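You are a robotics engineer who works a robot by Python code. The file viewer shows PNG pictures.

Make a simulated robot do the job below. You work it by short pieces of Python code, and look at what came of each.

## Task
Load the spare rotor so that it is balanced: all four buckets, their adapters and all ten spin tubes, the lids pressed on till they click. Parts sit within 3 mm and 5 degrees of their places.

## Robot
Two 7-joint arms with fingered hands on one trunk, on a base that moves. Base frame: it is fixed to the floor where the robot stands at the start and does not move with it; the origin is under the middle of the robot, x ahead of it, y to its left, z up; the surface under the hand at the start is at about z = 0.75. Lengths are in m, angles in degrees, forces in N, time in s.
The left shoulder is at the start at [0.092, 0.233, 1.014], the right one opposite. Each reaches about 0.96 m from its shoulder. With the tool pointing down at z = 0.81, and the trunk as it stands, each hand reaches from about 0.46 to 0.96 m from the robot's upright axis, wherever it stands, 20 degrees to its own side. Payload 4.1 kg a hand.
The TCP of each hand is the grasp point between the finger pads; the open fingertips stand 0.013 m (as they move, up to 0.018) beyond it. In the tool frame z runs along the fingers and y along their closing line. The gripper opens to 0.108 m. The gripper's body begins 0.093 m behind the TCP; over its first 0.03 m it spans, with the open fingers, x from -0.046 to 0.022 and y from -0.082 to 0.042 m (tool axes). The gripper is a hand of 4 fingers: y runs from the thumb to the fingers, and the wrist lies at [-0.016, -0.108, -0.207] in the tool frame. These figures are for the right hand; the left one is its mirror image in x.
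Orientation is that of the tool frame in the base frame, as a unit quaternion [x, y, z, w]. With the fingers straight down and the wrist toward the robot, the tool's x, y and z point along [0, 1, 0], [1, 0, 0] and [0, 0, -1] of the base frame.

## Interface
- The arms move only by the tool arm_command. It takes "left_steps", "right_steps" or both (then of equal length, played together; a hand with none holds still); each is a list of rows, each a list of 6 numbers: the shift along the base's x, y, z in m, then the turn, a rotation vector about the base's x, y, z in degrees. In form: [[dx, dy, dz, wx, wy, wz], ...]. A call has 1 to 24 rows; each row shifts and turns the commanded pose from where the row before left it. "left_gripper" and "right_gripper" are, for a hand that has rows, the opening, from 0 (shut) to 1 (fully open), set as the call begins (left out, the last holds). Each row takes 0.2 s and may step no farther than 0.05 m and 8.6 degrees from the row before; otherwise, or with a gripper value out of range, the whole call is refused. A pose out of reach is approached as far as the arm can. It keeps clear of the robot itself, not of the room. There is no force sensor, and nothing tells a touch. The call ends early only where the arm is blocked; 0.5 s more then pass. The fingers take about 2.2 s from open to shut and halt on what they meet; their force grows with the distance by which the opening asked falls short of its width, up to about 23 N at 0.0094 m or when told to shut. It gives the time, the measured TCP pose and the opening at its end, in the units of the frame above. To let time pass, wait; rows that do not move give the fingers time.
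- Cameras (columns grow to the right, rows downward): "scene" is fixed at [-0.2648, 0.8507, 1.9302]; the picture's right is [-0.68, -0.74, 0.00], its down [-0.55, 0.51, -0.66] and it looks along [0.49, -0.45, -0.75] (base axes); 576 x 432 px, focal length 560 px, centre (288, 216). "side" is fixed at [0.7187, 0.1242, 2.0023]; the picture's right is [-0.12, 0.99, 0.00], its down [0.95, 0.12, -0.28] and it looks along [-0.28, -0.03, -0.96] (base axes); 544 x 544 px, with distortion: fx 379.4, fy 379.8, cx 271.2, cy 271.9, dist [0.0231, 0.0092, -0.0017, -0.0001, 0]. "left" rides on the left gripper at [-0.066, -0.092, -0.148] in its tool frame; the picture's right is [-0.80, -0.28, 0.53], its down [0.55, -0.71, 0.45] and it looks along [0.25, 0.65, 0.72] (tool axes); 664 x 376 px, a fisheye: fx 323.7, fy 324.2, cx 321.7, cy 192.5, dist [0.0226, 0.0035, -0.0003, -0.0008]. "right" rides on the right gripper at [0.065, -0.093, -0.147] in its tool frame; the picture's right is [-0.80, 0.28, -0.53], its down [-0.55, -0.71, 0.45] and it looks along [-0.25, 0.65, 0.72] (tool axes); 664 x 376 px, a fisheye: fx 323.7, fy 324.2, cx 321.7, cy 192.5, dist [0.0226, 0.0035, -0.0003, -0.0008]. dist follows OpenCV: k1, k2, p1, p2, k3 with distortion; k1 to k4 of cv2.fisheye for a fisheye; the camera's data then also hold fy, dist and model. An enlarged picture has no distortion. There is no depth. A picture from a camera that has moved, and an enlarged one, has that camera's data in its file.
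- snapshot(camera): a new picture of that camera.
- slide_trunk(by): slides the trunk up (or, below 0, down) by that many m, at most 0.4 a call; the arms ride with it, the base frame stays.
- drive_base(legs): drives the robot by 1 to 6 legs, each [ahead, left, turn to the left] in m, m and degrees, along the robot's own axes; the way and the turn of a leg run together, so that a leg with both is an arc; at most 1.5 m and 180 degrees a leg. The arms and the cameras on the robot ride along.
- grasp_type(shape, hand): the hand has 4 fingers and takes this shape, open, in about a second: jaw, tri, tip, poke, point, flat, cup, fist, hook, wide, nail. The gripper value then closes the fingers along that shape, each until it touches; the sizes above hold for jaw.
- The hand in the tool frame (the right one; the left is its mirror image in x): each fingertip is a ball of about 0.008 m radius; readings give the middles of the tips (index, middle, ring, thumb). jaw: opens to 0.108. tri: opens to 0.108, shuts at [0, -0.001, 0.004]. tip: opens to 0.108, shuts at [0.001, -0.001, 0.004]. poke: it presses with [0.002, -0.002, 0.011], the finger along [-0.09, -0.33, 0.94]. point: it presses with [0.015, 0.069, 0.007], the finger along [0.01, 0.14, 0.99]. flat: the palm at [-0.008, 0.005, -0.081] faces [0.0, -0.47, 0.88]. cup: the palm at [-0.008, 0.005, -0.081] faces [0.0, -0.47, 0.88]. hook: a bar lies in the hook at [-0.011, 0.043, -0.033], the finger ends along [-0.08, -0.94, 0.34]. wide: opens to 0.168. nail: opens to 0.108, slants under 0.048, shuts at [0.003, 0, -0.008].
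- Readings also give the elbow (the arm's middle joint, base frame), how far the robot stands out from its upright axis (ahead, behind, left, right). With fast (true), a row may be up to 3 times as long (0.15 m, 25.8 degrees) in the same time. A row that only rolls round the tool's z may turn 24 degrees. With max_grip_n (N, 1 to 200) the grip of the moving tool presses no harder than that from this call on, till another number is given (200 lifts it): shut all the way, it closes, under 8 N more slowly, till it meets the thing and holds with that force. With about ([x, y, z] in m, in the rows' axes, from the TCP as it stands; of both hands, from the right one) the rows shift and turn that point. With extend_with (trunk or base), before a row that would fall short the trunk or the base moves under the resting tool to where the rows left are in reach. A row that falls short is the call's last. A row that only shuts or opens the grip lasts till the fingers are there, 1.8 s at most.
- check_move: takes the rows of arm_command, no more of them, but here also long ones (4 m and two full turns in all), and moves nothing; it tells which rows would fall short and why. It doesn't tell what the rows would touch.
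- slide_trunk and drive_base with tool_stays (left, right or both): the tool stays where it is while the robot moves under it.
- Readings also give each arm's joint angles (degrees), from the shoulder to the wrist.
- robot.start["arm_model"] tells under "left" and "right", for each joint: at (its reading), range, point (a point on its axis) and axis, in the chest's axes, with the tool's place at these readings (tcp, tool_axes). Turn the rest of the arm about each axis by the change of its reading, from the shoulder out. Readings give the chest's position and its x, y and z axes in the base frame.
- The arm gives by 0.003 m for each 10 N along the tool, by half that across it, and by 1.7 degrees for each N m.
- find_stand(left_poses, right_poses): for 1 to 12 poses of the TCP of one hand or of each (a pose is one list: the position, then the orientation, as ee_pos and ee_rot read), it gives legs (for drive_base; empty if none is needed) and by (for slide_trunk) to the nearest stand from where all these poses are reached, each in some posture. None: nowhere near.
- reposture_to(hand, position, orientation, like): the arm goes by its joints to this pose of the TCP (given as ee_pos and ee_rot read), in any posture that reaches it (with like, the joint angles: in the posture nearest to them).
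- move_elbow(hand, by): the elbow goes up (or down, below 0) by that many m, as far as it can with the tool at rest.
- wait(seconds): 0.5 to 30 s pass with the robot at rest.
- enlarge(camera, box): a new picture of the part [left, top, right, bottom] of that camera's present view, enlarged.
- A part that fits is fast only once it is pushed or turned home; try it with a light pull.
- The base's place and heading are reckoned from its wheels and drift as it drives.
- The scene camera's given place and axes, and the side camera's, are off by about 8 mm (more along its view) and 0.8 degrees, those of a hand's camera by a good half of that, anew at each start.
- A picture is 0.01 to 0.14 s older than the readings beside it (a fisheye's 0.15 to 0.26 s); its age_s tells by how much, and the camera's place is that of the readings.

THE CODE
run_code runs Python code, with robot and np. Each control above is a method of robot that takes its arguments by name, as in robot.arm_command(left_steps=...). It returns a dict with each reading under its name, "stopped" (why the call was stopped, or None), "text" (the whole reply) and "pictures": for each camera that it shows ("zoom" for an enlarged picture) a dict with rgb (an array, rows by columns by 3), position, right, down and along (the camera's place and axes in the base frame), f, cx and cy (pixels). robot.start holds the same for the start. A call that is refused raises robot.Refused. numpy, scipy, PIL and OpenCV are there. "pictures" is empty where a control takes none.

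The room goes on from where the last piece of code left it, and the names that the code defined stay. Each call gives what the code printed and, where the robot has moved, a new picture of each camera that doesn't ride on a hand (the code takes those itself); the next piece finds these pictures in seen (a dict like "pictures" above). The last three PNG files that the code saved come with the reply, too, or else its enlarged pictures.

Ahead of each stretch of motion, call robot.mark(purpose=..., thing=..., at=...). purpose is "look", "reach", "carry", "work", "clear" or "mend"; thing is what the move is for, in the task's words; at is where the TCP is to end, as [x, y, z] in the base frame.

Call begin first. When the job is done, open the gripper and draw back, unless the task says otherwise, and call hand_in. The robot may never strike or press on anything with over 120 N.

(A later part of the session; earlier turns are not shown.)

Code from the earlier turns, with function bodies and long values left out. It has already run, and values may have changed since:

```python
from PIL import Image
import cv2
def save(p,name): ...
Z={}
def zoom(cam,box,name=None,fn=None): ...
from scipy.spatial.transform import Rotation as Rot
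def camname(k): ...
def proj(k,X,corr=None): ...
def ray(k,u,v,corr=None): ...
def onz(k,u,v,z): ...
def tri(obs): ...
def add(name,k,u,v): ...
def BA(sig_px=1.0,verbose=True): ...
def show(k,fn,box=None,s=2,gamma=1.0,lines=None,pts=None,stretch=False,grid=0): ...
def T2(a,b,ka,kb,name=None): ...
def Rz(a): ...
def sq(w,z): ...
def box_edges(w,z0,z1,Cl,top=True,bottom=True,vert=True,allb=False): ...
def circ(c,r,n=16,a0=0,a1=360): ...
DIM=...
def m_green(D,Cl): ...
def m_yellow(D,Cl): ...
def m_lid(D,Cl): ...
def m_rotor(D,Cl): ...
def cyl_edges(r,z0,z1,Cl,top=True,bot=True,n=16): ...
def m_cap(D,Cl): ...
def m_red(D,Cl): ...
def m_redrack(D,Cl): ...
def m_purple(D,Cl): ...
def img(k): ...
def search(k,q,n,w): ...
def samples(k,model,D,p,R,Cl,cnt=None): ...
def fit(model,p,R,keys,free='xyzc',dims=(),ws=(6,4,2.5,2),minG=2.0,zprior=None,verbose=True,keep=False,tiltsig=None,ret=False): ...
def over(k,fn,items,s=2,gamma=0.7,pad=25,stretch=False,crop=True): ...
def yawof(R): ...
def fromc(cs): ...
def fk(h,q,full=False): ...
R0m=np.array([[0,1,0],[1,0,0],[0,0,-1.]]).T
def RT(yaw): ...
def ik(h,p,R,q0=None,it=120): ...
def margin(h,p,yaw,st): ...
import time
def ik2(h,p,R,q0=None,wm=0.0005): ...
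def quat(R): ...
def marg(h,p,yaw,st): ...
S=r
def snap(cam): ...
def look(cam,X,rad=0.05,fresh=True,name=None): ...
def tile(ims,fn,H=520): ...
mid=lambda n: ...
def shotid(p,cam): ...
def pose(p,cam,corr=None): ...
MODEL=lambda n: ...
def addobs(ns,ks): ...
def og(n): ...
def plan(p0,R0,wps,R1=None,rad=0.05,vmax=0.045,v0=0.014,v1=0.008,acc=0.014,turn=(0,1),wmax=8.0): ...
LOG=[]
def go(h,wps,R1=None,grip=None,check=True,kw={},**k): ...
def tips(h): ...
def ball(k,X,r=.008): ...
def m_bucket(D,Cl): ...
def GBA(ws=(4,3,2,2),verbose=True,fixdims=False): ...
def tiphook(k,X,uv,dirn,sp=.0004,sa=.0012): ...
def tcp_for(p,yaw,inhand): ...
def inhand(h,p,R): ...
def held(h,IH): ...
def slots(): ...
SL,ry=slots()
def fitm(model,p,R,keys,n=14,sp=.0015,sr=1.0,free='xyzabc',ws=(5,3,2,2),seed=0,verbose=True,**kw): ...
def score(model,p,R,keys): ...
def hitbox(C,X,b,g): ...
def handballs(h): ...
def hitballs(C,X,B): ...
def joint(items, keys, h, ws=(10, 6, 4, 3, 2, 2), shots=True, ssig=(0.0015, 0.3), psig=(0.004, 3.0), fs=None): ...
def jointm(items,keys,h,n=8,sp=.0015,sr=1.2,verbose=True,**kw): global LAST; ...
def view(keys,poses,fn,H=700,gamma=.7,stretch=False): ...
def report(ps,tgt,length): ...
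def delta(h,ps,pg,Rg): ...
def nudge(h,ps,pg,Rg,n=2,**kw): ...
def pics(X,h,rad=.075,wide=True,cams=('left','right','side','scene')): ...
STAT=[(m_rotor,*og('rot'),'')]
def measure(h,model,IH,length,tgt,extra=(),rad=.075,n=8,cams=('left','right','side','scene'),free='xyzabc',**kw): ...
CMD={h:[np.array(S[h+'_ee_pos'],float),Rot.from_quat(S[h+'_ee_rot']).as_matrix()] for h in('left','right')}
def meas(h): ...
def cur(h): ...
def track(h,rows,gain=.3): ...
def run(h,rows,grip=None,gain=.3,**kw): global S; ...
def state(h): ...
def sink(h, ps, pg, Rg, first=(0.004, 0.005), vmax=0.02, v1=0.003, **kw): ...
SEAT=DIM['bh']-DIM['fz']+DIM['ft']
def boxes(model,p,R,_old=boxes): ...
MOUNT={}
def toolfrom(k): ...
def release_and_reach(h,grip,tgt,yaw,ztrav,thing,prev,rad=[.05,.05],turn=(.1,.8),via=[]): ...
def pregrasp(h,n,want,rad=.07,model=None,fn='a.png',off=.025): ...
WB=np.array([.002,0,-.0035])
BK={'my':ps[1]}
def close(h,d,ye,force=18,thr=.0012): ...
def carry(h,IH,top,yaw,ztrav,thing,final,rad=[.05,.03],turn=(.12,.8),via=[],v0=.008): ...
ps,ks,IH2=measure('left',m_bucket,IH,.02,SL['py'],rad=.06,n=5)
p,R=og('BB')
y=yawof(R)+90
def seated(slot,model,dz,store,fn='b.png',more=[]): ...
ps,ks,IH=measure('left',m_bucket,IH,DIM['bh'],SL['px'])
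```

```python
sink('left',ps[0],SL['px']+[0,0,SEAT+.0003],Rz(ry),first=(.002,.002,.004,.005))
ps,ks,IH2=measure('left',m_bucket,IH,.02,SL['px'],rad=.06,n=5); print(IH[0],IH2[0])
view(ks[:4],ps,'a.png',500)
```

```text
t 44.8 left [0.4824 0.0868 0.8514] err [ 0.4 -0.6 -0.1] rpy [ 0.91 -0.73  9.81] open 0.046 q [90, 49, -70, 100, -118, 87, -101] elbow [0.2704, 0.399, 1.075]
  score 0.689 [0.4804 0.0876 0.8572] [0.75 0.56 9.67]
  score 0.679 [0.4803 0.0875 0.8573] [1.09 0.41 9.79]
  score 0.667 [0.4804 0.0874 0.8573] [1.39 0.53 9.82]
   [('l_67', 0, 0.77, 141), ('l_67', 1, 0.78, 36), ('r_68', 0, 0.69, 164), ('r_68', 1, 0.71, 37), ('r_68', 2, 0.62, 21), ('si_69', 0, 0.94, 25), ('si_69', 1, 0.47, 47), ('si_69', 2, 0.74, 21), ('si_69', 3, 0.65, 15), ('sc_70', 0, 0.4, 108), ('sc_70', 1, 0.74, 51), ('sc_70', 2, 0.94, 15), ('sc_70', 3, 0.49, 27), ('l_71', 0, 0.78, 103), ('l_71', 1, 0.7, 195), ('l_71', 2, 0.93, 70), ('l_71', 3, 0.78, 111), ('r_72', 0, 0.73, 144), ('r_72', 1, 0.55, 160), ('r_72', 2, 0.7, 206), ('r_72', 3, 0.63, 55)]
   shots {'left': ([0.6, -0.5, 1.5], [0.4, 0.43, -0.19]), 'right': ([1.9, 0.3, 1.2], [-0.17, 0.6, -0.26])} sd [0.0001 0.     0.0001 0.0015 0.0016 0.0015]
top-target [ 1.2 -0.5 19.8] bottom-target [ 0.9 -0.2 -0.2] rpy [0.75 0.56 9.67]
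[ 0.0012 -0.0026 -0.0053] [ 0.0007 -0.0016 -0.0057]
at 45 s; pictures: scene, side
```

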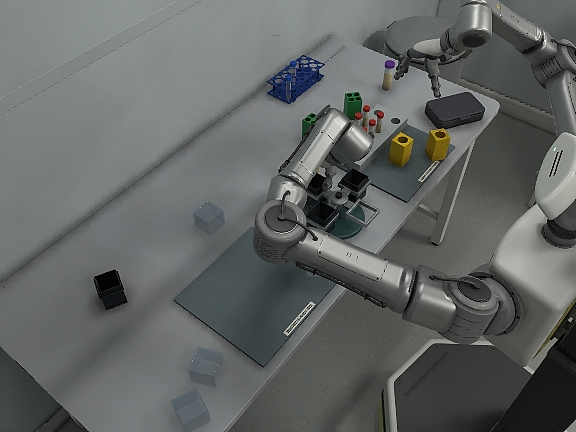

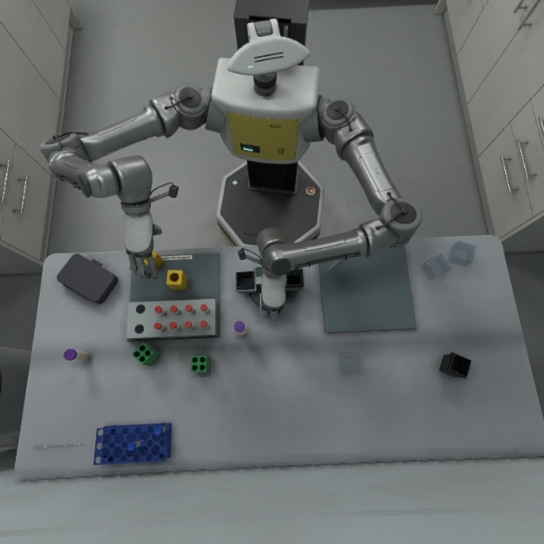

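```python
def tile(ims,fn,H=520):
    ims=[cv2.resize(i,None,fx=H/i.shape[0],fy=H/i.shape[0],interpolation=cv2.INTER_AREA if i.shape[0]>H else cv2.INTER_CUBIC) for i in ims]
    im=np.concatenate(ims,1)
    if im.shape[1]>1900: im=cv2.resize(im,None,fx=1900/im.shape[1],fy=1900/im.shape[1],interpolation=cv2.INTER_AREA)
    Image.fromarray(im).save(fn)
p,R=og('BC'); y=yawof(R)+90
release_and_reach('left',.62,tcp_for(p,y,WB)-[0,0,.001],y,.905,'bucket','bucket',turn=(.08,.8))
d,ye,IH=pregrasp('left','BC',WB)
seated('px',m_bucket,SEAT,BK)
```

```text
t 50.7 left [0.5912 0.6671 0.8277] err [-1.7 -0.5  0.8] rpy [ 0.    0.   74.13] open 0.0666 q [80, 62, -70, 27, -119, 74, -121] elbow [0.2167, 0.4831, 1.0464]
seen-model [-1.2  3.3 -1.2] in tool [ 1.   3.8 -2.8] yaw err -0.3
top-target [ 0.8 -0.2 18.9] bottom-target [ 0.7 -0.2 -1.1] rpy [0.22 0.16 9.56]
at 51 s; pictures: scene, side, a.png, b.png
```

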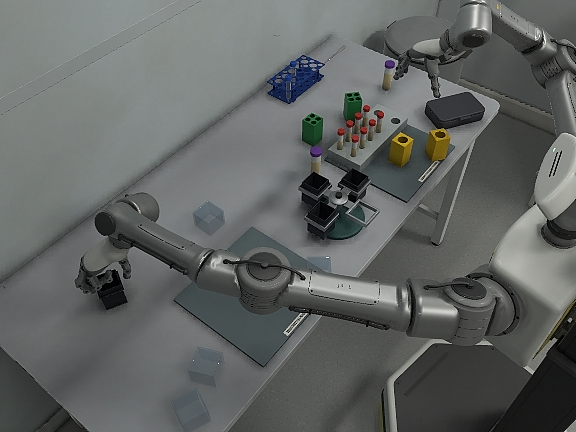

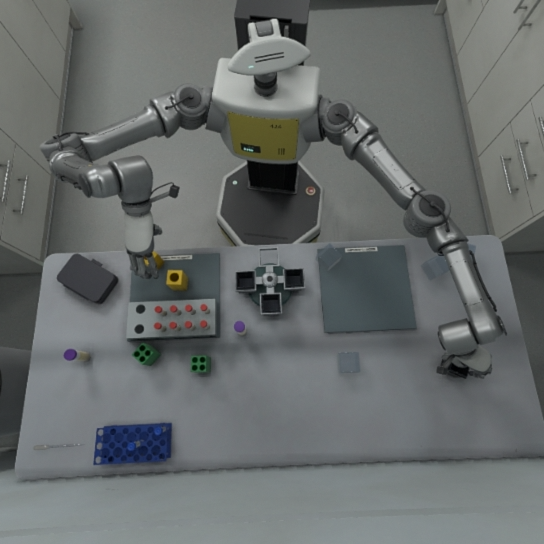

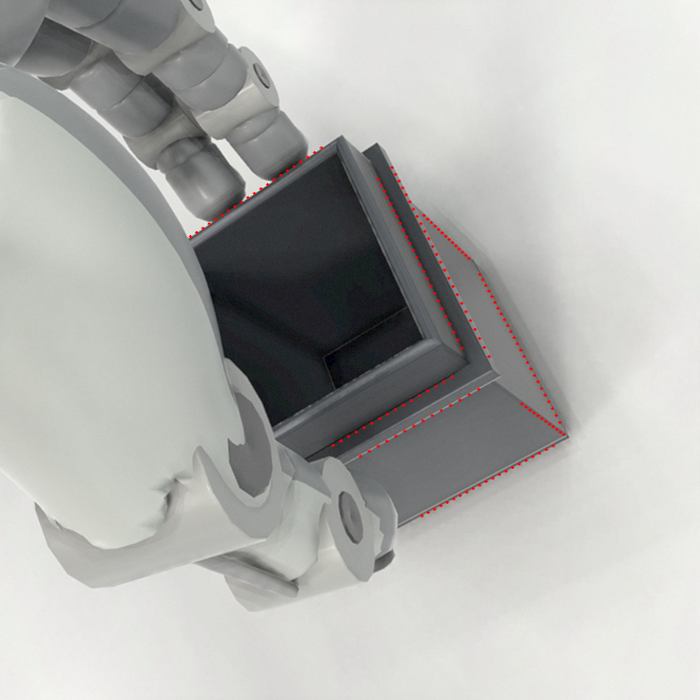

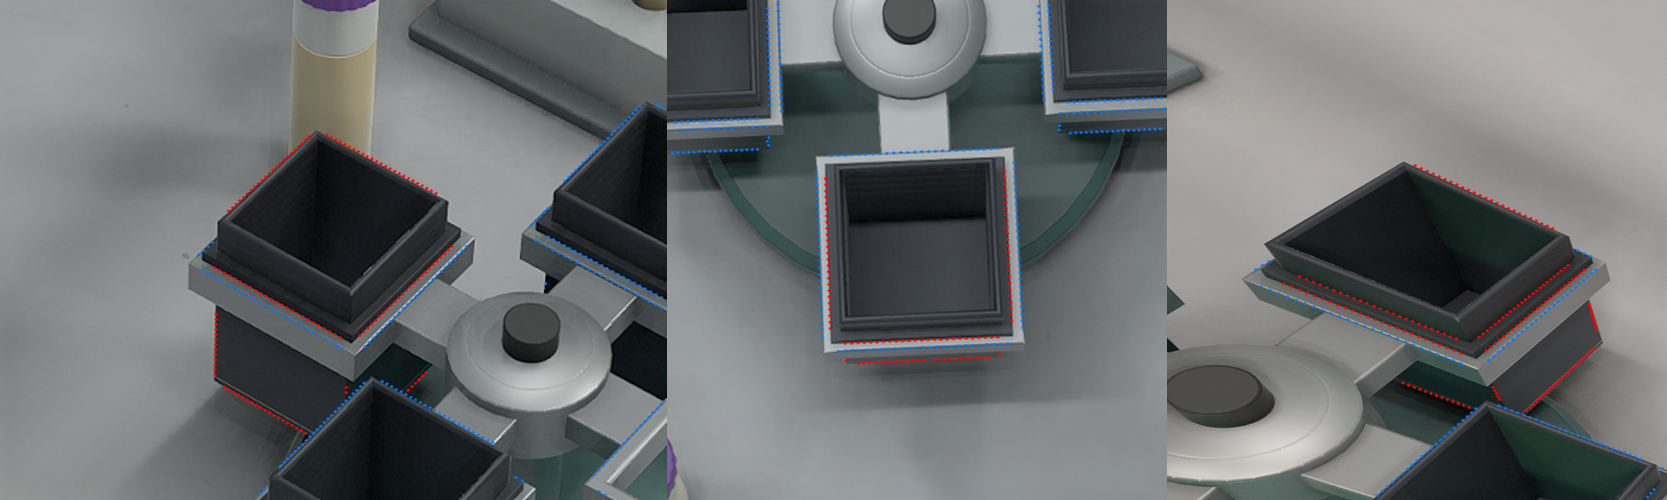

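```python
close('left',d*[.85,.85,.5],0,force=14)
IH=(np.array([.002,-.002,-.0045]),R0m.T)
carry('left',IH,SL['mx']+[0,0,DIM['bh']+.006],ry,.96,'bucket',SL['mx']+[0,0,SEAT],rad=[.05,.025])
ps,ks,IH=measure('left',m_bucket,IH,DIM['bh'],SL['mx'])
view(ks[:4],ps,'a.png')
```

```text
t 52.1 left [0.5936 0.669  0.8261] err [-0.2 -1.  -0.5] rpy [ 0.    0.   74.13] open 0.0481 q [80, 61, -70, 25, -119, 73, -122] elbow [0.2255, 0.4791, 1.0418]
t 57.6 left [0.3318 0.0616 0.9149] err [ 1.2  1.1 -0.7] rpy [-0.07  0.09  9.98] open 0.0466 q [100, 50, -66, 121, -105, 100, -81] elbow [0.2576, 0.389, 1.1373]
  score 0.676 [0.3305 0.0625 0.9191] [-0.33  0.39  8.81]
  score 0.670 [0.3305 0.0625 0.9191] [-0.32  0.4   8.74]
  score 0.667 [0.3305 0.0625 0.9191] [-0.32  0.42  8.8 ]
   [('l_77', 0, 0.72, 172), ('l_77', 1, 0.63, 123), ('l_77', 2, 0.8, 119), ('l_77', 4, 0.76, 47), ('si_78', 0, 0.58, 67), ('si_78', 1, 0.63, 88), ('si_78', 2, 0.87, 20), ('si_78', 3, 0.86, 20), ('sc_79', 0, 0.53, 154), ('sc_79', 1, 0.6, 120), ('sc_79', 2, 0.9, 20), ('sc_79', 3, 0.25, 60), ('sc_79', 4, 0.34, 23), ('l_80', 0, 0.72, 167), ('l_80', 1, 0.63, 162), ('l_80', 2, 0.72, 141), ('l_80', 4, 0.65, 92), ('r_81', 0, 0.83, 43), ('r_81', 1, 0.82, 166), ('r_81', 2, 0.65, 206), ('r_81', 3, 0.69, 38), ('r_81', 4, 0.74, 191)]
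   shots {'left': ([0.5, -0.9, 0.2], [0.15, 0.11, 0.09]), 'right': ([0.1, -0.0, 1.1], [-0.26, 0.07, 0.12])} sd [0.0001 0.0001 0.0001 0.0014 0.0019 0.0018]
top-target [ 2.1  0.4 81.7] bottom-target [ 1.7 -0.1  5. ] rpy [-0.33  0.39  8.81]
at 58 s; pictures: scene, side, a.png
```

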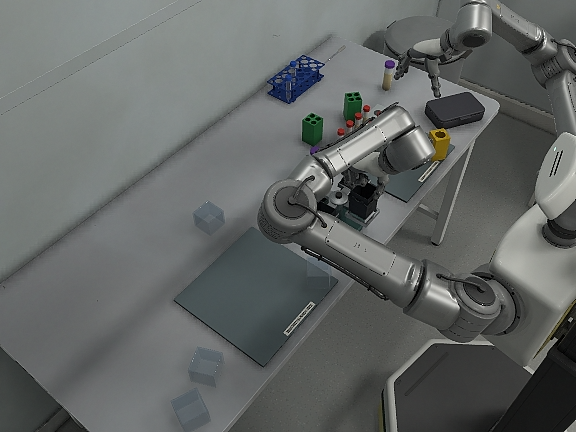

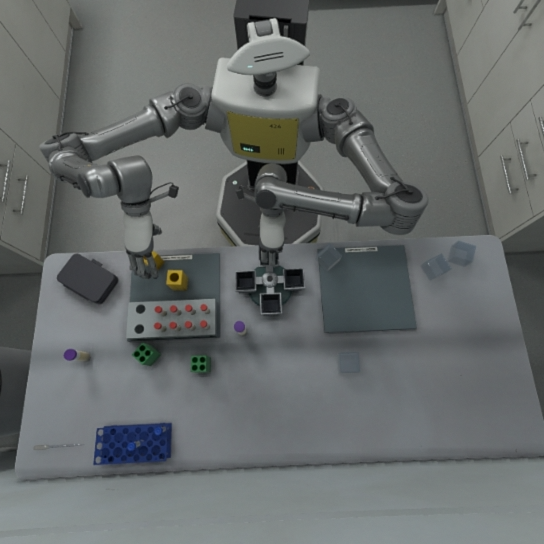

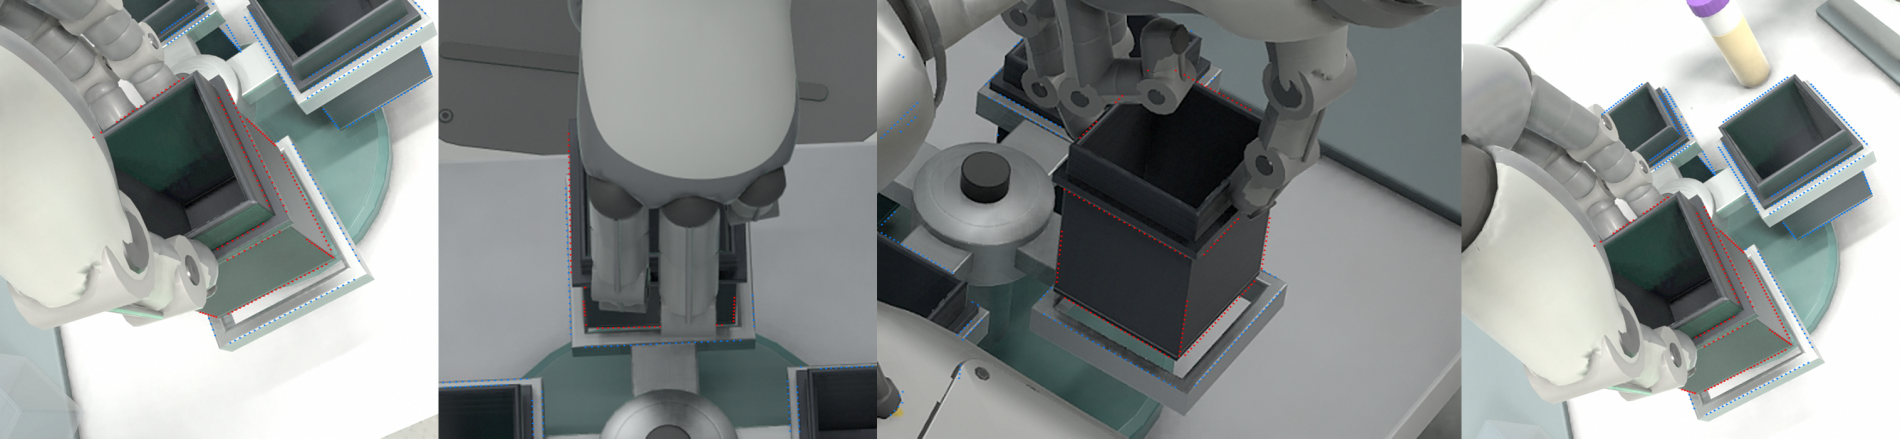

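```python
sink('left',ps[0],SL['mx']+[0,0,SEAT+.0003],Rz(ry),first=(.001,.002,.004,.005))
ps,ks,IH2=measure('left',m_bucket,IH,.02,SL['mx'],rad=.06,n=5,verbose=False); print(IH[0],IH2[0])
view(ks[:3],ps,'a.png')
CH=np.array([-.152,0,.989])
def seg_dist(a,b,c,d):
    s=np.linspace(0,1,12)[:,None]; P_=a+(b-a)*s; u=(d-c)/np.linalg.norm(d-c); v=P_-c
    return np.linalg.norm(v-np.outer(v@u,u),axis=1).min()
Cs=pose(Z['sc_full0'],'scene')[0]; res=[]
tg=[SL[n]+[0,0,z] for n in SL for z in(.02,.12)]
for x in(.25,.3,.35,.4,.45):
  for y in(.42,.48,.55):
    for z in(.90,.96,1.02):
      for yaw in(-20,-10,0):
        t=np.array([x,y,z]); R=RT(yaw); p=dict(Z['l_full0']); Rc=R@MOUNT['left'][1]
        p.update(position=t+R@MOUNT['left'][0],R0=Rc,sid=None,ep=1); Z['l_tmp']=p
        q=proj('l_tmp',np.array(tg)); m=min(q[:,0].min(),664-q[:,0].max(),q[:,1].min(),376-q[:,1].max())
        if m<-15: continue
        qq,e,mg=ik2('left',t-CH,R,S['left_joint angles'])
        if e>.002 or mg<8: continue
        pts=fk('left',qq,True)[2]+CH; ch=[pts[1],pts[3],pts[5],t+R@[.016,-.108,-.207],t]
        cl=min(seg_dist(a,b,Cs,g) for a,b in zip(ch[:-1],ch[1:]) for g in tg)
        res.append((round(cl,3),round(m),round(mg),x,y,z,yaw))
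for r in sorted(res,reverse=True)[:25]: print(r)
```

```text
t 59.7 left [0.3285 0.0613 0.853 ] err [-0.4  0.8 -0.1] rpy [ 0.47 -0.21 10.46] open 0.0465 q [95, 48, -71, 124, -112, 99, -76] elbow [0.2732, 0.3821, 1.1038]
top-target [-0.5  0.2 19.3] bottom-target [-0.5  0.4 -0.7] rpy [ 0.38 -0.25  9.39]
[ 0.0018 -0.0002 -0.0037] [ 0.0018 -0.0007 -0.0037]
at 60 s; pictures: scene, side, a.png
```

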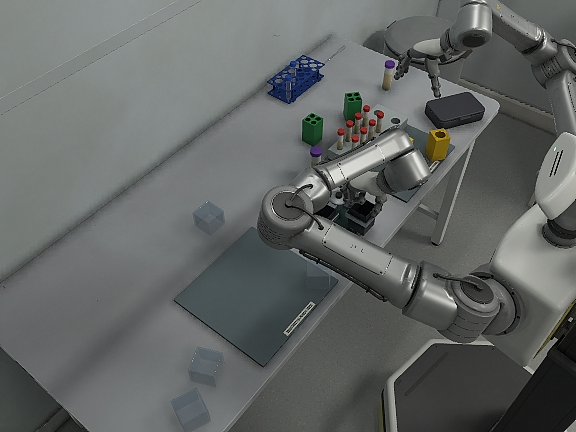

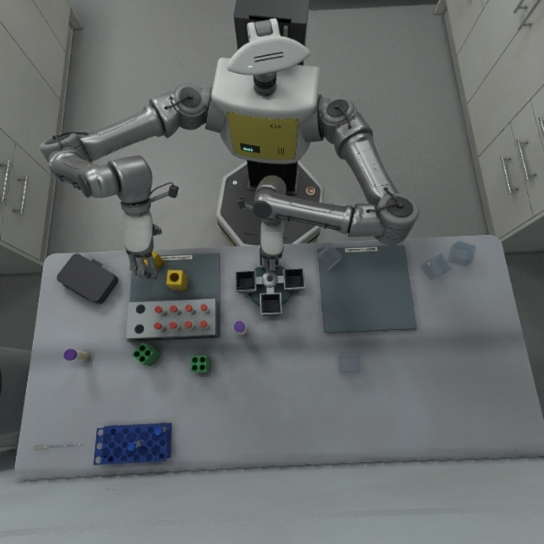

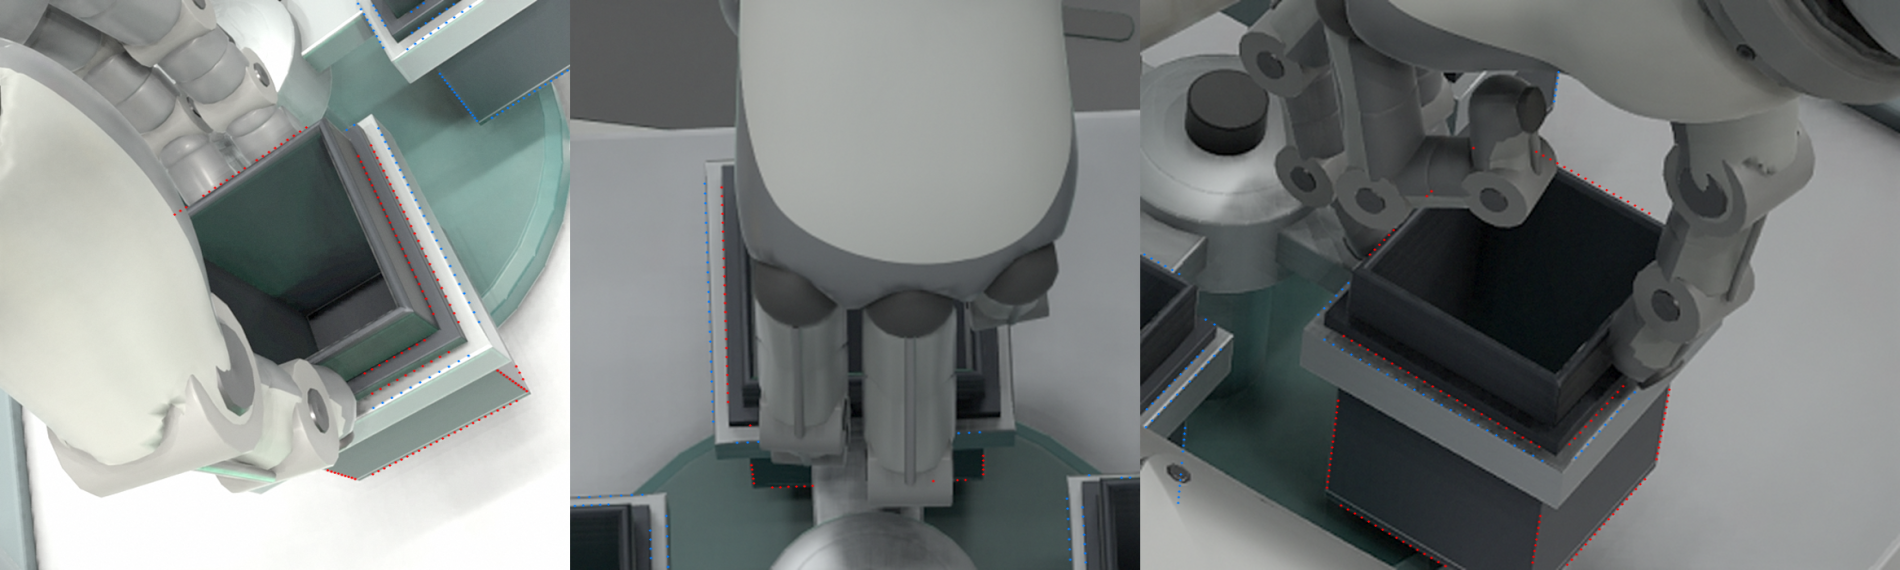

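```python
res=[]; t0=time.time()
for x in(.3,.38,.46):
  for y in(.36,.44):
    for z in(.90,.98):
      for yaw in(-15,0,15):
       for roll in(-30,-50):
        t=np.array([x,y,z]); R=Rot.from_euler('x',roll,degrees=True).as_matrix()@RT(yaw); p=dict(Z['l_full0']); Rc=R@MOUNT['left'][1]
        p.update(position=t+R@MOUNT['left'][0],R0=Rc,sid=None,ep=1); Z['l_tmp']=p
        q=proj('l_tmp',np.array(tg)); m=min(q[:,0].min()-360,664-q[:,0].max(),q[:,1].min(),376-q[:,1].max())
        if m<-10: continue
        qq,e,mg=ik2('left',t-CH,R,[70,72,-50,100,-105,80,-135])
        if e>.002 or mg<5: continue
        pts=fk('left',qq,True)[2]+CH; ch=[pts[1],pts[3],pts[5],t+R@[.016,-.108,-.207],t]
        cl=min(seg_dist(a,b,Cs,g) for a,b in zip(ch[:-1],ch[1:]) for g in tg)
        res.append((round(float(cl),3),round(m),round(mg),x,y,z,yaw,roll,p['position'].round(2).tolist(),pts[3].round(2).tolist()))
for r in sorted(res,reverse=True)[:25]: print(r)
print(time.time()-t0)
```

```text
(0.251, 29, 10, 0.46, 0.44, 0.98, 0, -50, [0.37, 0.51, 1.12], [0.1, 0.56, 0.89])
(0.251, 0, 24, 0.46, 0.44, 0.98, 15, -50, [0.39, 0.5, 1.14], [0.07, 0.59, 0.95])
(0.233, 20, 10, 0.38, 0.44, 0.9, 0, -50, [0.29, 0.51, 1.04], [0.02, 0.56, 0.81])
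(0.233, -3, 25, 0.38, 0.44, 0.9, 15, -50, [0.31, 0.5, 1.06], [-0.01, 0.6, 0.87])
(0.219, 60, 13, 0.3, 0.44, 0.9, 0, -50, [0.21, 0.51, 1.04], [-0.04, 0.56, 0.79])
(0.219, 24, 27, 0.3, 0.44, 0.9, 15, -50, [0.23, 0.5, 1.06], [-0.08, 0.6, 0.86])
(0.219, 11, 12, 0.3, 0.44, 0.9, 0, -30, [0.21, 0.46, 1.06], [-0.06, 0.6, 0.86])
(0.206, 62, 15, 0.38, 0.44, 0.98, 0, -50, [0.29, 0.51, 1.12], [0.04, 0.58, 0.87])
(0.206, 51, 29, 0.38, 0.44, 0.98, 15, -50, [0.31, 0.5, 1.14], [-0.0, 0.61, 0.93])
(0.206, -5, 13, 0.38, 0.44, 0.98, 0, -30, [0.29, 0.46, 1.14], [0.03, 0.6, 0.93])
(0.2, -10, 32, 0.46, 0.36, 0.9, 15, -50, [0.39, 0.42, 1.06], [0.05, 0.59, 0.92])
(0.186, 14, 21, 0.46, 0.36, 0.98, 0, -50, [0.37, 0.43, 1.12], [0.1, 0.56, 0.89])
(0.179, 71, 31, 0.3, 0.44, 0.98, 15, -50, [0.23, 0.5, 1.14], [-0.07, 0.62, 0.92])
(0.179, 40, 16, 0.3, 0.44, 0.98, 0, -30, [0.21, 0.46, 1.14], [-0.04, 0.61, 0.92])
(0.163, 34, 20, 0.38, 0.36, 0.9, 0, -50, [0.29, 0.43, 1.04], [0.02, 0.56, 0.81])
(0.163, 14, 33, 0.38, 0.36, 0.9, 15, -50, [0.31, 0.42, 1.06], [-0.03, 0.62, 0.95])
(0.155, -5, 31, 0.3, 0.44, 0.98, 15, -30, [0.23, 0.44, 1.15], [-0.07, 0.62, 0.98])
(0.153, 59, 8, 0.3, 0.36, 0.9, -15, -50, [0.19, 0.45, 1.02], [0.0, 0.51, 0.73])
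(0.153, 45, 12, 0.3, 0.36, 0.9, 15, -50, [0.23, 0.42, 1.06], [-0.13, 0.6, 1.08])
(0.153, 15, 10, 0.3, 0.36, 0.9, 0, -30, [0.21, 0.38, 1.06], [-0.11, 0.6, 1.09])
(0.14, 76, 11, 0.38, 0.36, 0.98, -15, -50, [0.27, 0.45, 1.1], [0.08, 0.54, 0.81])
(0.14, 67, 24, 0.38, 0.36, 0.98, 0, -50, [0.29, 0.43, 1.12], [0.02, 0.6, 0.9])
(0.14, 60, 9, 0.38, 0.36, 0.98, -15, -30, [0.27, 0.4, 1.13], [0.07, 0.58, 0.89])
(0.14, 45, 33, 0.38, 0.36, 0.98, 15, -50, [0.31, 0.42, 1.14], [-0.03, 0.62, 1.03])
(0.14, 21, 24, 0.38, 0.36, 0.98, 0, -30, [0.29, 0.38, 1.14], [0.02, 0.61, 0.99])
5.855545520782471
at 60 s; pictures: none, as the robot has not moved
```

```python
def run2(rl,rr,gl=None,gr=None,**kw):
    global S
    n=max(len(rl),len(rr)); rl=rl+[[0]*6]*(n-len(rl)); rr=rr+[[0]*6]*(n-len(rr))
    c=robot.check_move(left_steps=rl[:24],right_steps=rr[:24])['text']
    if 'fall short' in c: print(c); raise RuntimeError('reach')
    for i in range(0,n,24):
        a=dict(left_steps=rl[i:i+24],right_steps=rr[i:i+24])
        if i==0 and gl is not None: a['left_gripper']=gl
        if i==0 and gr is not None: a['right_gripper']=gr
        S=robot.arm_command(**a,**kw); LOG.append(S['text'])
        for h in('left','right'): track(h,a[h+'_steps']); state(h)
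        if S['stopped']: print(S['text']); raise RuntimeError('stopped')
PARK=np.array([.38,.40,.955]); RP=Rot.from_euler('x',-45,degrees=True).as_matrix()@RT(12)
WA=np.array([-.002,0,-.003])
t,R=cur('left')
robot.mark(purpose='clear',thing='bucket',at=[*map(float,PARK)])
run('left',[[0]*6],.60)
p,Ry=og('Y1'); y=yawof(Ry); tgt=tcp_for(p,y,WA)
robot.mark(purpose='reach',thing='yellow adapter',at=[*map(float,tgt)])
S=robot.grasp_type(shape='tri',hand='right')
rl=plan(t,R,[np.r_[t[:2],.93],PARK],RP,rad=.05,turn=(.15,1),v0=.012)
CMD['right']=[np.array([.4262,-.2224,1.043]),RT(.1)]
print(meas('right'))
rr=plan(*cur('right'),[tgt+[0,0,.08],tgt],RT(y),turn=(0,.7),v1=.006,vmax=.03)
run2(rl,rr,gr=.57)
d,ye,IH=pregrasp('right','Y1',WA)
kr=[look('scene',og('rot')[0],.13),look('side',og('rot')[0],.13),look('left',og('rot')[0],.13)]
its=[(m_bucket,*BK.get(n,(SL[n]+[0,0,SEAT],Rz(ry))),'xyzc') for n in SL]+[(m_rotor,*og('rot'),'')]
ps=jointm(its,kr,None,n=4,sp=.0007,sr=.5)
for n,pp in zip(SL,ps): print(n,end=' '); report(pp,SL[n],.02); BK[n]=pp
print(ps[4][0],yawof(ps[4][1]))
view(kr,ps,'b.png'); save(Z['l_now'],'c.png')
```

```text
(array([ 0.425 , -0.2236,  1.044 ]), array([[-0.0028,  1.    ,  0.    ],
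       [ 1.    ,  0.0028,  0.    ],
       [ 0.    ,  0.    , -1.    ]]))
t 65.6 left [0.3819 0.4004 0.955 ] err [1.8 0.1 0.3] rpy [-44.59   8.36   8.61] open 0.0655 q [51, 110, -60, 102, -34, 41, -167] elbow [-0.0565, 0.5992, 1.1243]
t 65.6 right [ 0.4338 -0.2218  0.8434] err [-1.9 -0.6  0.1] rpy [ 0.32 -0.02  5.84] open 0.0616 q [62, 68, -42, 113, -115, 81, -130] elbow [0.169, -0.5343, 0.9913]
seen-model [-0.6 -0.6 -1.8] in tool [-1.8 -0.3 -0.5] yaw err 0.2
  score 0.764 [0.48   0.0879 0.8565] [0.22 0.16 9.6 ]
  score 0.760 [0.48   0.0879 0.8565] [0.22 0.16 9.63]
  score 0.751 [0.48   0.0879 0.8566] [0.22 0.16 9.61]
   [('sc_88', 0, 0.84, 87), ('sc_88', 1, 0.82, 120), ('sc_88', 2, 0.79, 121), ('sc_88', 3, 0.66, 41), ('sc_88', 4, 0.82, 173), ('si_89', 0, 0.83, 98), ('si_89', 1, 0.9, 105), ('si_89', 2, 0.88, 117), ('si_89', 3, 0.85, 120), ('si_89', 4, 0.66, 352), ('l_90', 0, 0.75, 171), ('l_90', 1, 0.66, 164), ('l_90', 2, 0.7, 173), ('l_90', 3, 0.86, 70), ('l_90', 4, 0.74, 246)]
   shots {'left': ([0.1, 0.8, -0.6], [-0.26, 0.12, -0.19])} sd [0.0001 0.0001 0.0001 0.0032 0.0001 0.0001]
px top-target [ 0.7 -0.1 19.1] bottom-target [ 0.7 -0.1 -0.9] rpy [0.22 0.16 9.6 ]
mx top-target [-0.6  0.5 19. ] bottom-target [-0.6  0.5 -1. ] rpy [0.   0.   9.22]
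py top-target [-0.6 -0.1 19. ] bottom-target [-0.6 -0.1 -1. ] rpy [-0.01 -0.02  9.69]
my top-target [ 0.2 -0.5 18. ] bottom-target [ 0.2 -0.4 -2. ] rpy [ 0.13 -0.03  9.51]
[0.4038 0.0751 0.8374] 9.739916961063342
at 66 s; pictures: scene, side, a.png, b.png, c.png
```

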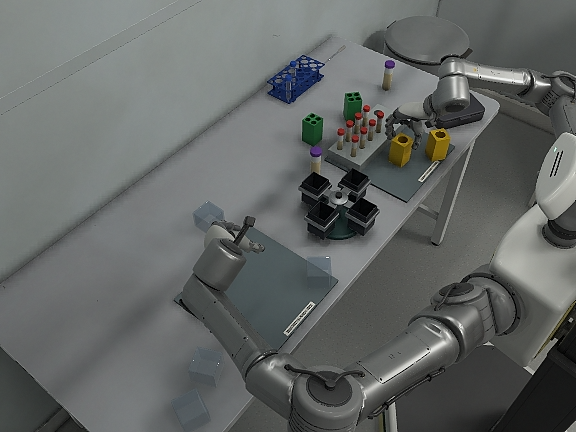

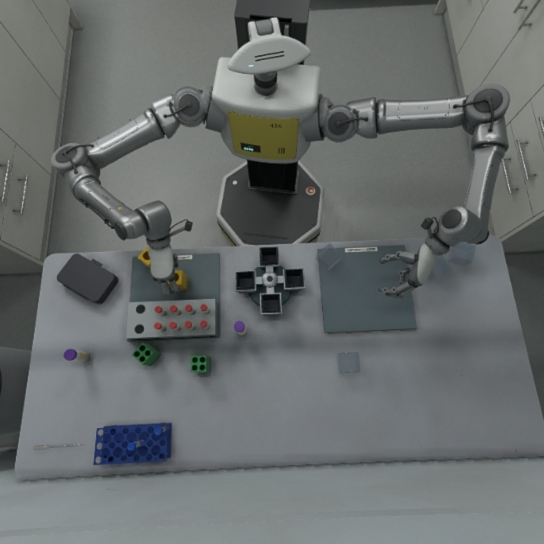

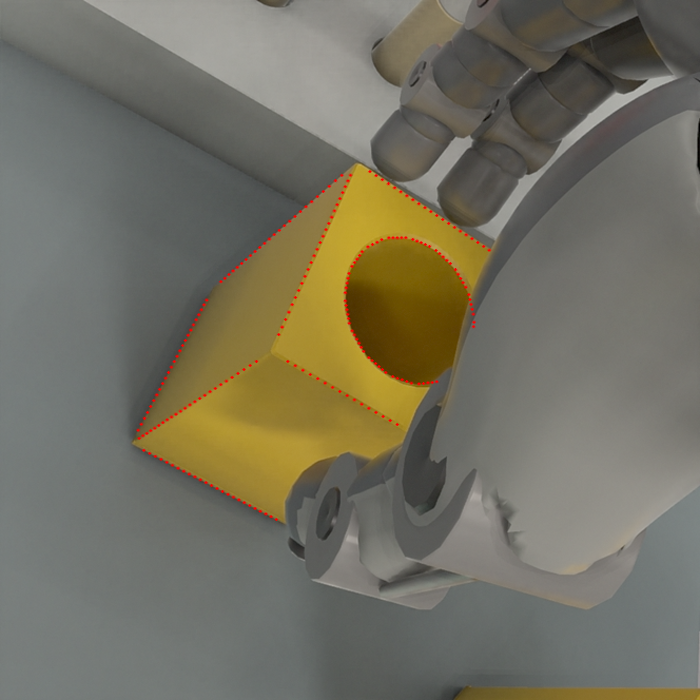

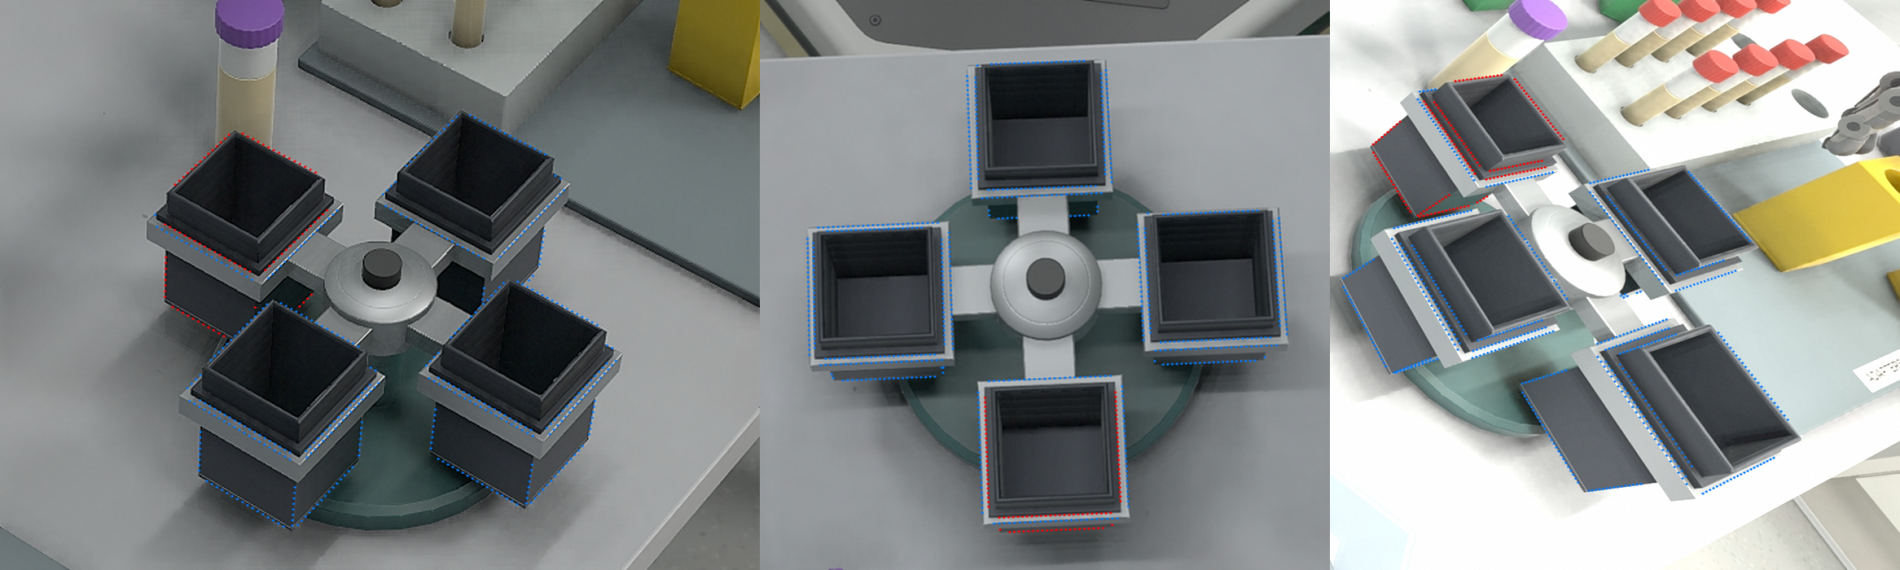

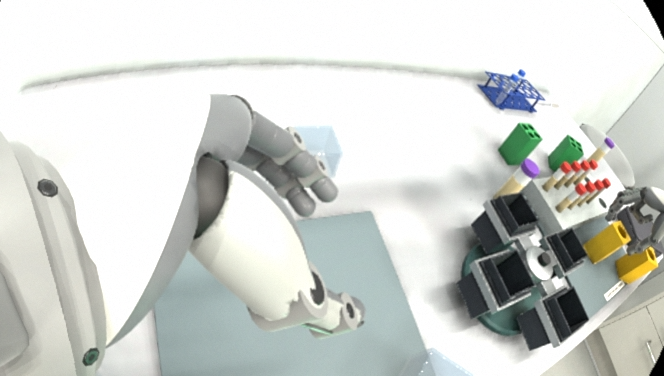

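```python
its=[(m_bucket,np.r_[BK[n][0][:2],SL[n][2]+SEAT],Rz(yawof(BK[n][1])),'xyc') for n in SL]+[(m_rotor,*og('rot'),'')]
ps=jointm(its,kr,None,n=4,sp=.0005,sr=.4,verbose=False)
for n,pp in zip(SL,ps): print(n,end=' '); report(pp,SL[n],.02); BK[n]=pp
STAT[:]=[(m_rotor,*og('rot'),'')]+[(m_bucket,*BK[n],'') for n in SL]
close('right',d*[0,0,.7],0,force=14)
IH=(np.array([-.002,-.001,-.003]),R0m.T)
ATOP=.0095
carry('right',IH,BK['py'][0]+[0,0,DIM['ah']+.007],ry,.98,'yellow adapter',BK['py'][0]+[0,0,.013],rad=[.035,.02])
ps,ks,IH=measure('right',m_yellow,IH,DIM['ah'],BK['py'][0],cams=('right','left','scene','side'))
view(ks[:2],ps,'a.png'); view(ks[2:4],ps,'b.png',600)
```

```text
px top-target [ 0.7 -0.1 19.1] bottom-target [ 0.7 -0.1 -0.9] rpy [0.   0.   9.64]
mx top-target [-0.6  0.5 19.1] bottom-target [-0.6  0.5 -0.9] rpy [0.   0.   9.24]
py top-target [-0.6 -0.1 19.1] bottom-target [-0.6 -0.1 -0.9] rpy [0.   0.   9.72]
my top-target [ 0.5 -0.4 19.1] bottom-target [ 0.5 -0.4 -0.9] rpy [0.  0.  9.6]
t 67.0 right [ 0.4342 -0.2213  0.8405] err [-0.7  0.  -0.9] rpy [0.25 0.07 5.75] open 0.043 q [62, 68, -42, 113, -115, 81, -131] elbow [0.1692, -0.5355, 0.9931]
t 70.5 right [0.3899 0.1527 0.9451] err [-0.9  0.1  1.2] rpy [-0.41 -0.05  9.98] open 0.0398 q [99, 21, -57, 89, -117, 98, -107] elbow [0.3059, -0.211, 1.0928]
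  score 0.727 [0.3902 0.1491 0.948 ] [-0.95  0.56 10.17]
  score 0.727 [0.3902 0.1491 0.948 ] [-0.95  0.56 10.17]
  score 0.727 [0.3902 0.1491 0.948 ] [-0.95  0.56 10.17]
   [('r_91', 0, 0.78, 208), ('r_91', 1, 0.83, 100), ('r_91', 3, 0.53, 21), ('r_91', 4, 0.81, 132), ('r_91', 5, 0.75, 79), ('l_92', 0, 0.63, 257), ('l_92', 1, 0.74, 176), ('l_92', 2, 0.74, 182), ('l_92', 3, 0.56, 145), ('l_92', 4, 0.76, 120), ('l_92', 5, 0.79, 34), ('sc_93', 0, 0.81, 214), ('sc_93', 1, 0.75, 131), ('sc_93', 2, 0.78, 60), ('sc_93', 3, 0.68, 63), ('sc_93', 4, 0.79, 75), ('sc_93', 5, 0.62, 64), ('si_94', 0, 0.5, 26), ('si_94', 1, 0.64, 114), ('si_94', 2, 0.78, 5), ('si_94', 3, 0.79, 47), ('si_94', 4, 0.81, 71), ('r_95', 0, 0.78, 199), ('r_95', 1, 0.81, 134), ('r_95', 3, 0.6, 73), ('r_95', 4, 0.82, 132), ('r_95', 5, 0.69, 136), ('l_96', 0, 0.66, 226), ('l_96', 1, 0.75, 200), ('l_96', 2, 0.75, 179), ('l_96', 3, 0.62, 166), ('l_96', 4, 0.73, 153), ('l_96', 5, 0.79, 27)]
   shots {'right': ([2.8, -1.4, 0.8], [-0.18, 0.17, -0.06]), 'left': ([-1.1, -0.5, -0.6], [-0.28, -0.1, -0.03])} sd [0.0001 0.0001 0.0001 0.0012 0.0012 0.0016]
top-target [-0.  -1.4 91.5] bottom-target [-0.6 -2.9  8.1] rpy [-0.95  0.56 10.17]
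at 71 s; pictures: scene, side, a.png, b.png
```

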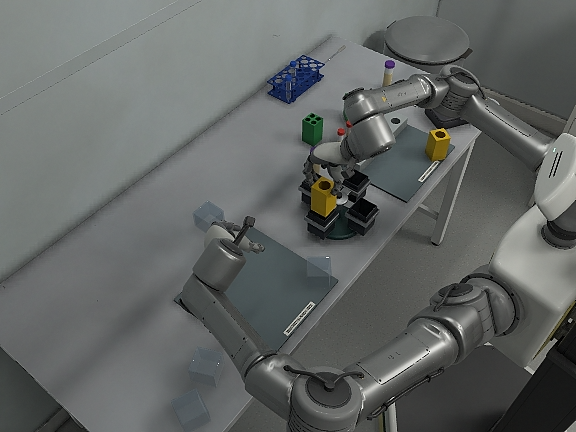

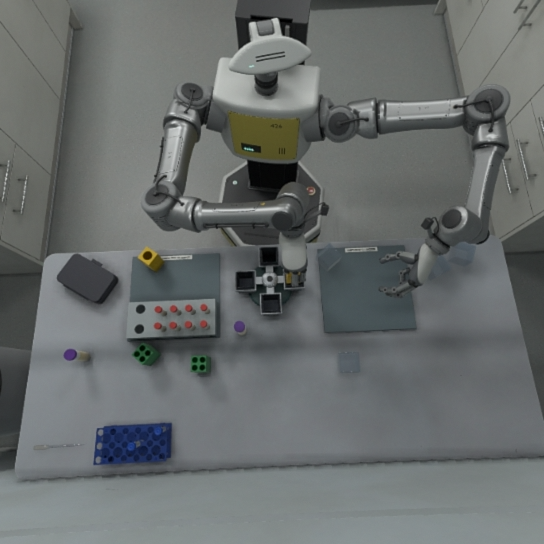

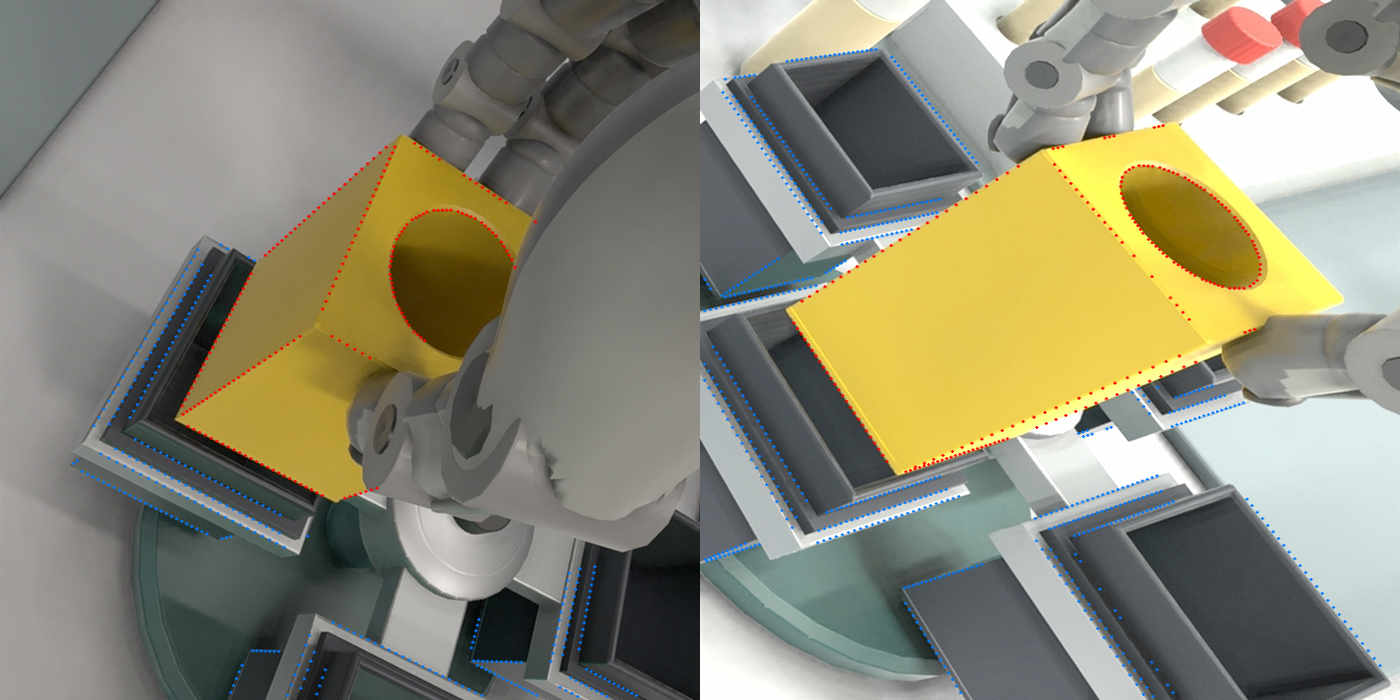

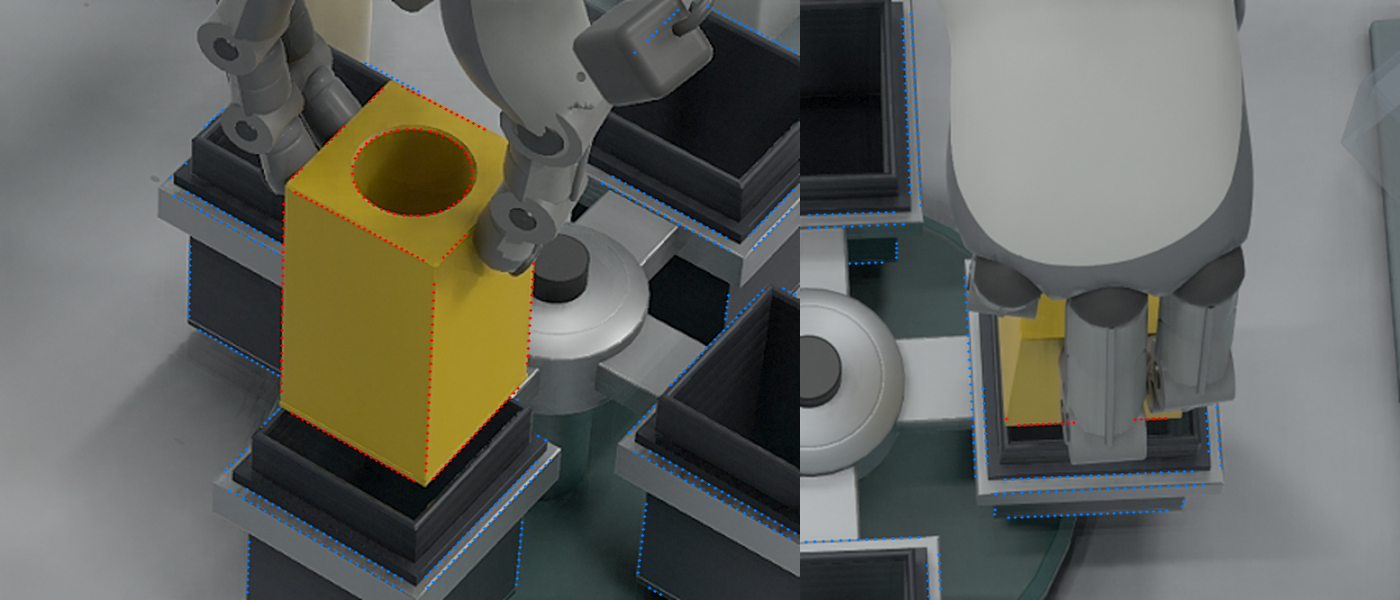

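```python
def depth(k,pp):
    t,Rt=toolfrom(k); return Rt.T@(pp[0]-t)
e=depth(ks[0],ps[0]); print(e,S['right_fingertips'])
stop=.012-e[2]
sink('right',ps[0],BK['py'][0]+[0,0,stop],BK['py'][1],first=(.002,.002,.004,.005))
ps,ks,IH2=measure('right',m_yellow,IH,.02,BK['py'][0],rad=.06,n=4,verbose=False,cams=('right','left','scene','side')); print(IH[0],IH2[0])
view(ks[:3],ps,'a.png')
```

```text
[-0.0014 -0.0028 -0.0017] [[0.0092, 0.0276, 0.004], [-0.0098, 0.0278, 0.0038], [-0.027, -0.0045, -0.071], [-0.0016, -0.0287, 0.0026]]
t 72.8 right [0.39   0.1539 0.8684] err [-0.6 -0.2  1.8] rpy [ 0.53 -0.45  9.49] open 0.0405 q [93, 20, -61, 93, -123, 94, -102] elbow [0.3129, -0.214, 1.0446]
top-target [-1.3  3.7 17.3] bottom-target [-1.2  3.7 -2.7] rpy [-0.23 -0.23 10.07]
[-0.0034 -0.001  -0.0037] [ 0.0005 -0.0014 -0.0066]
at 73 s; pictures: scene, side, a.png
```

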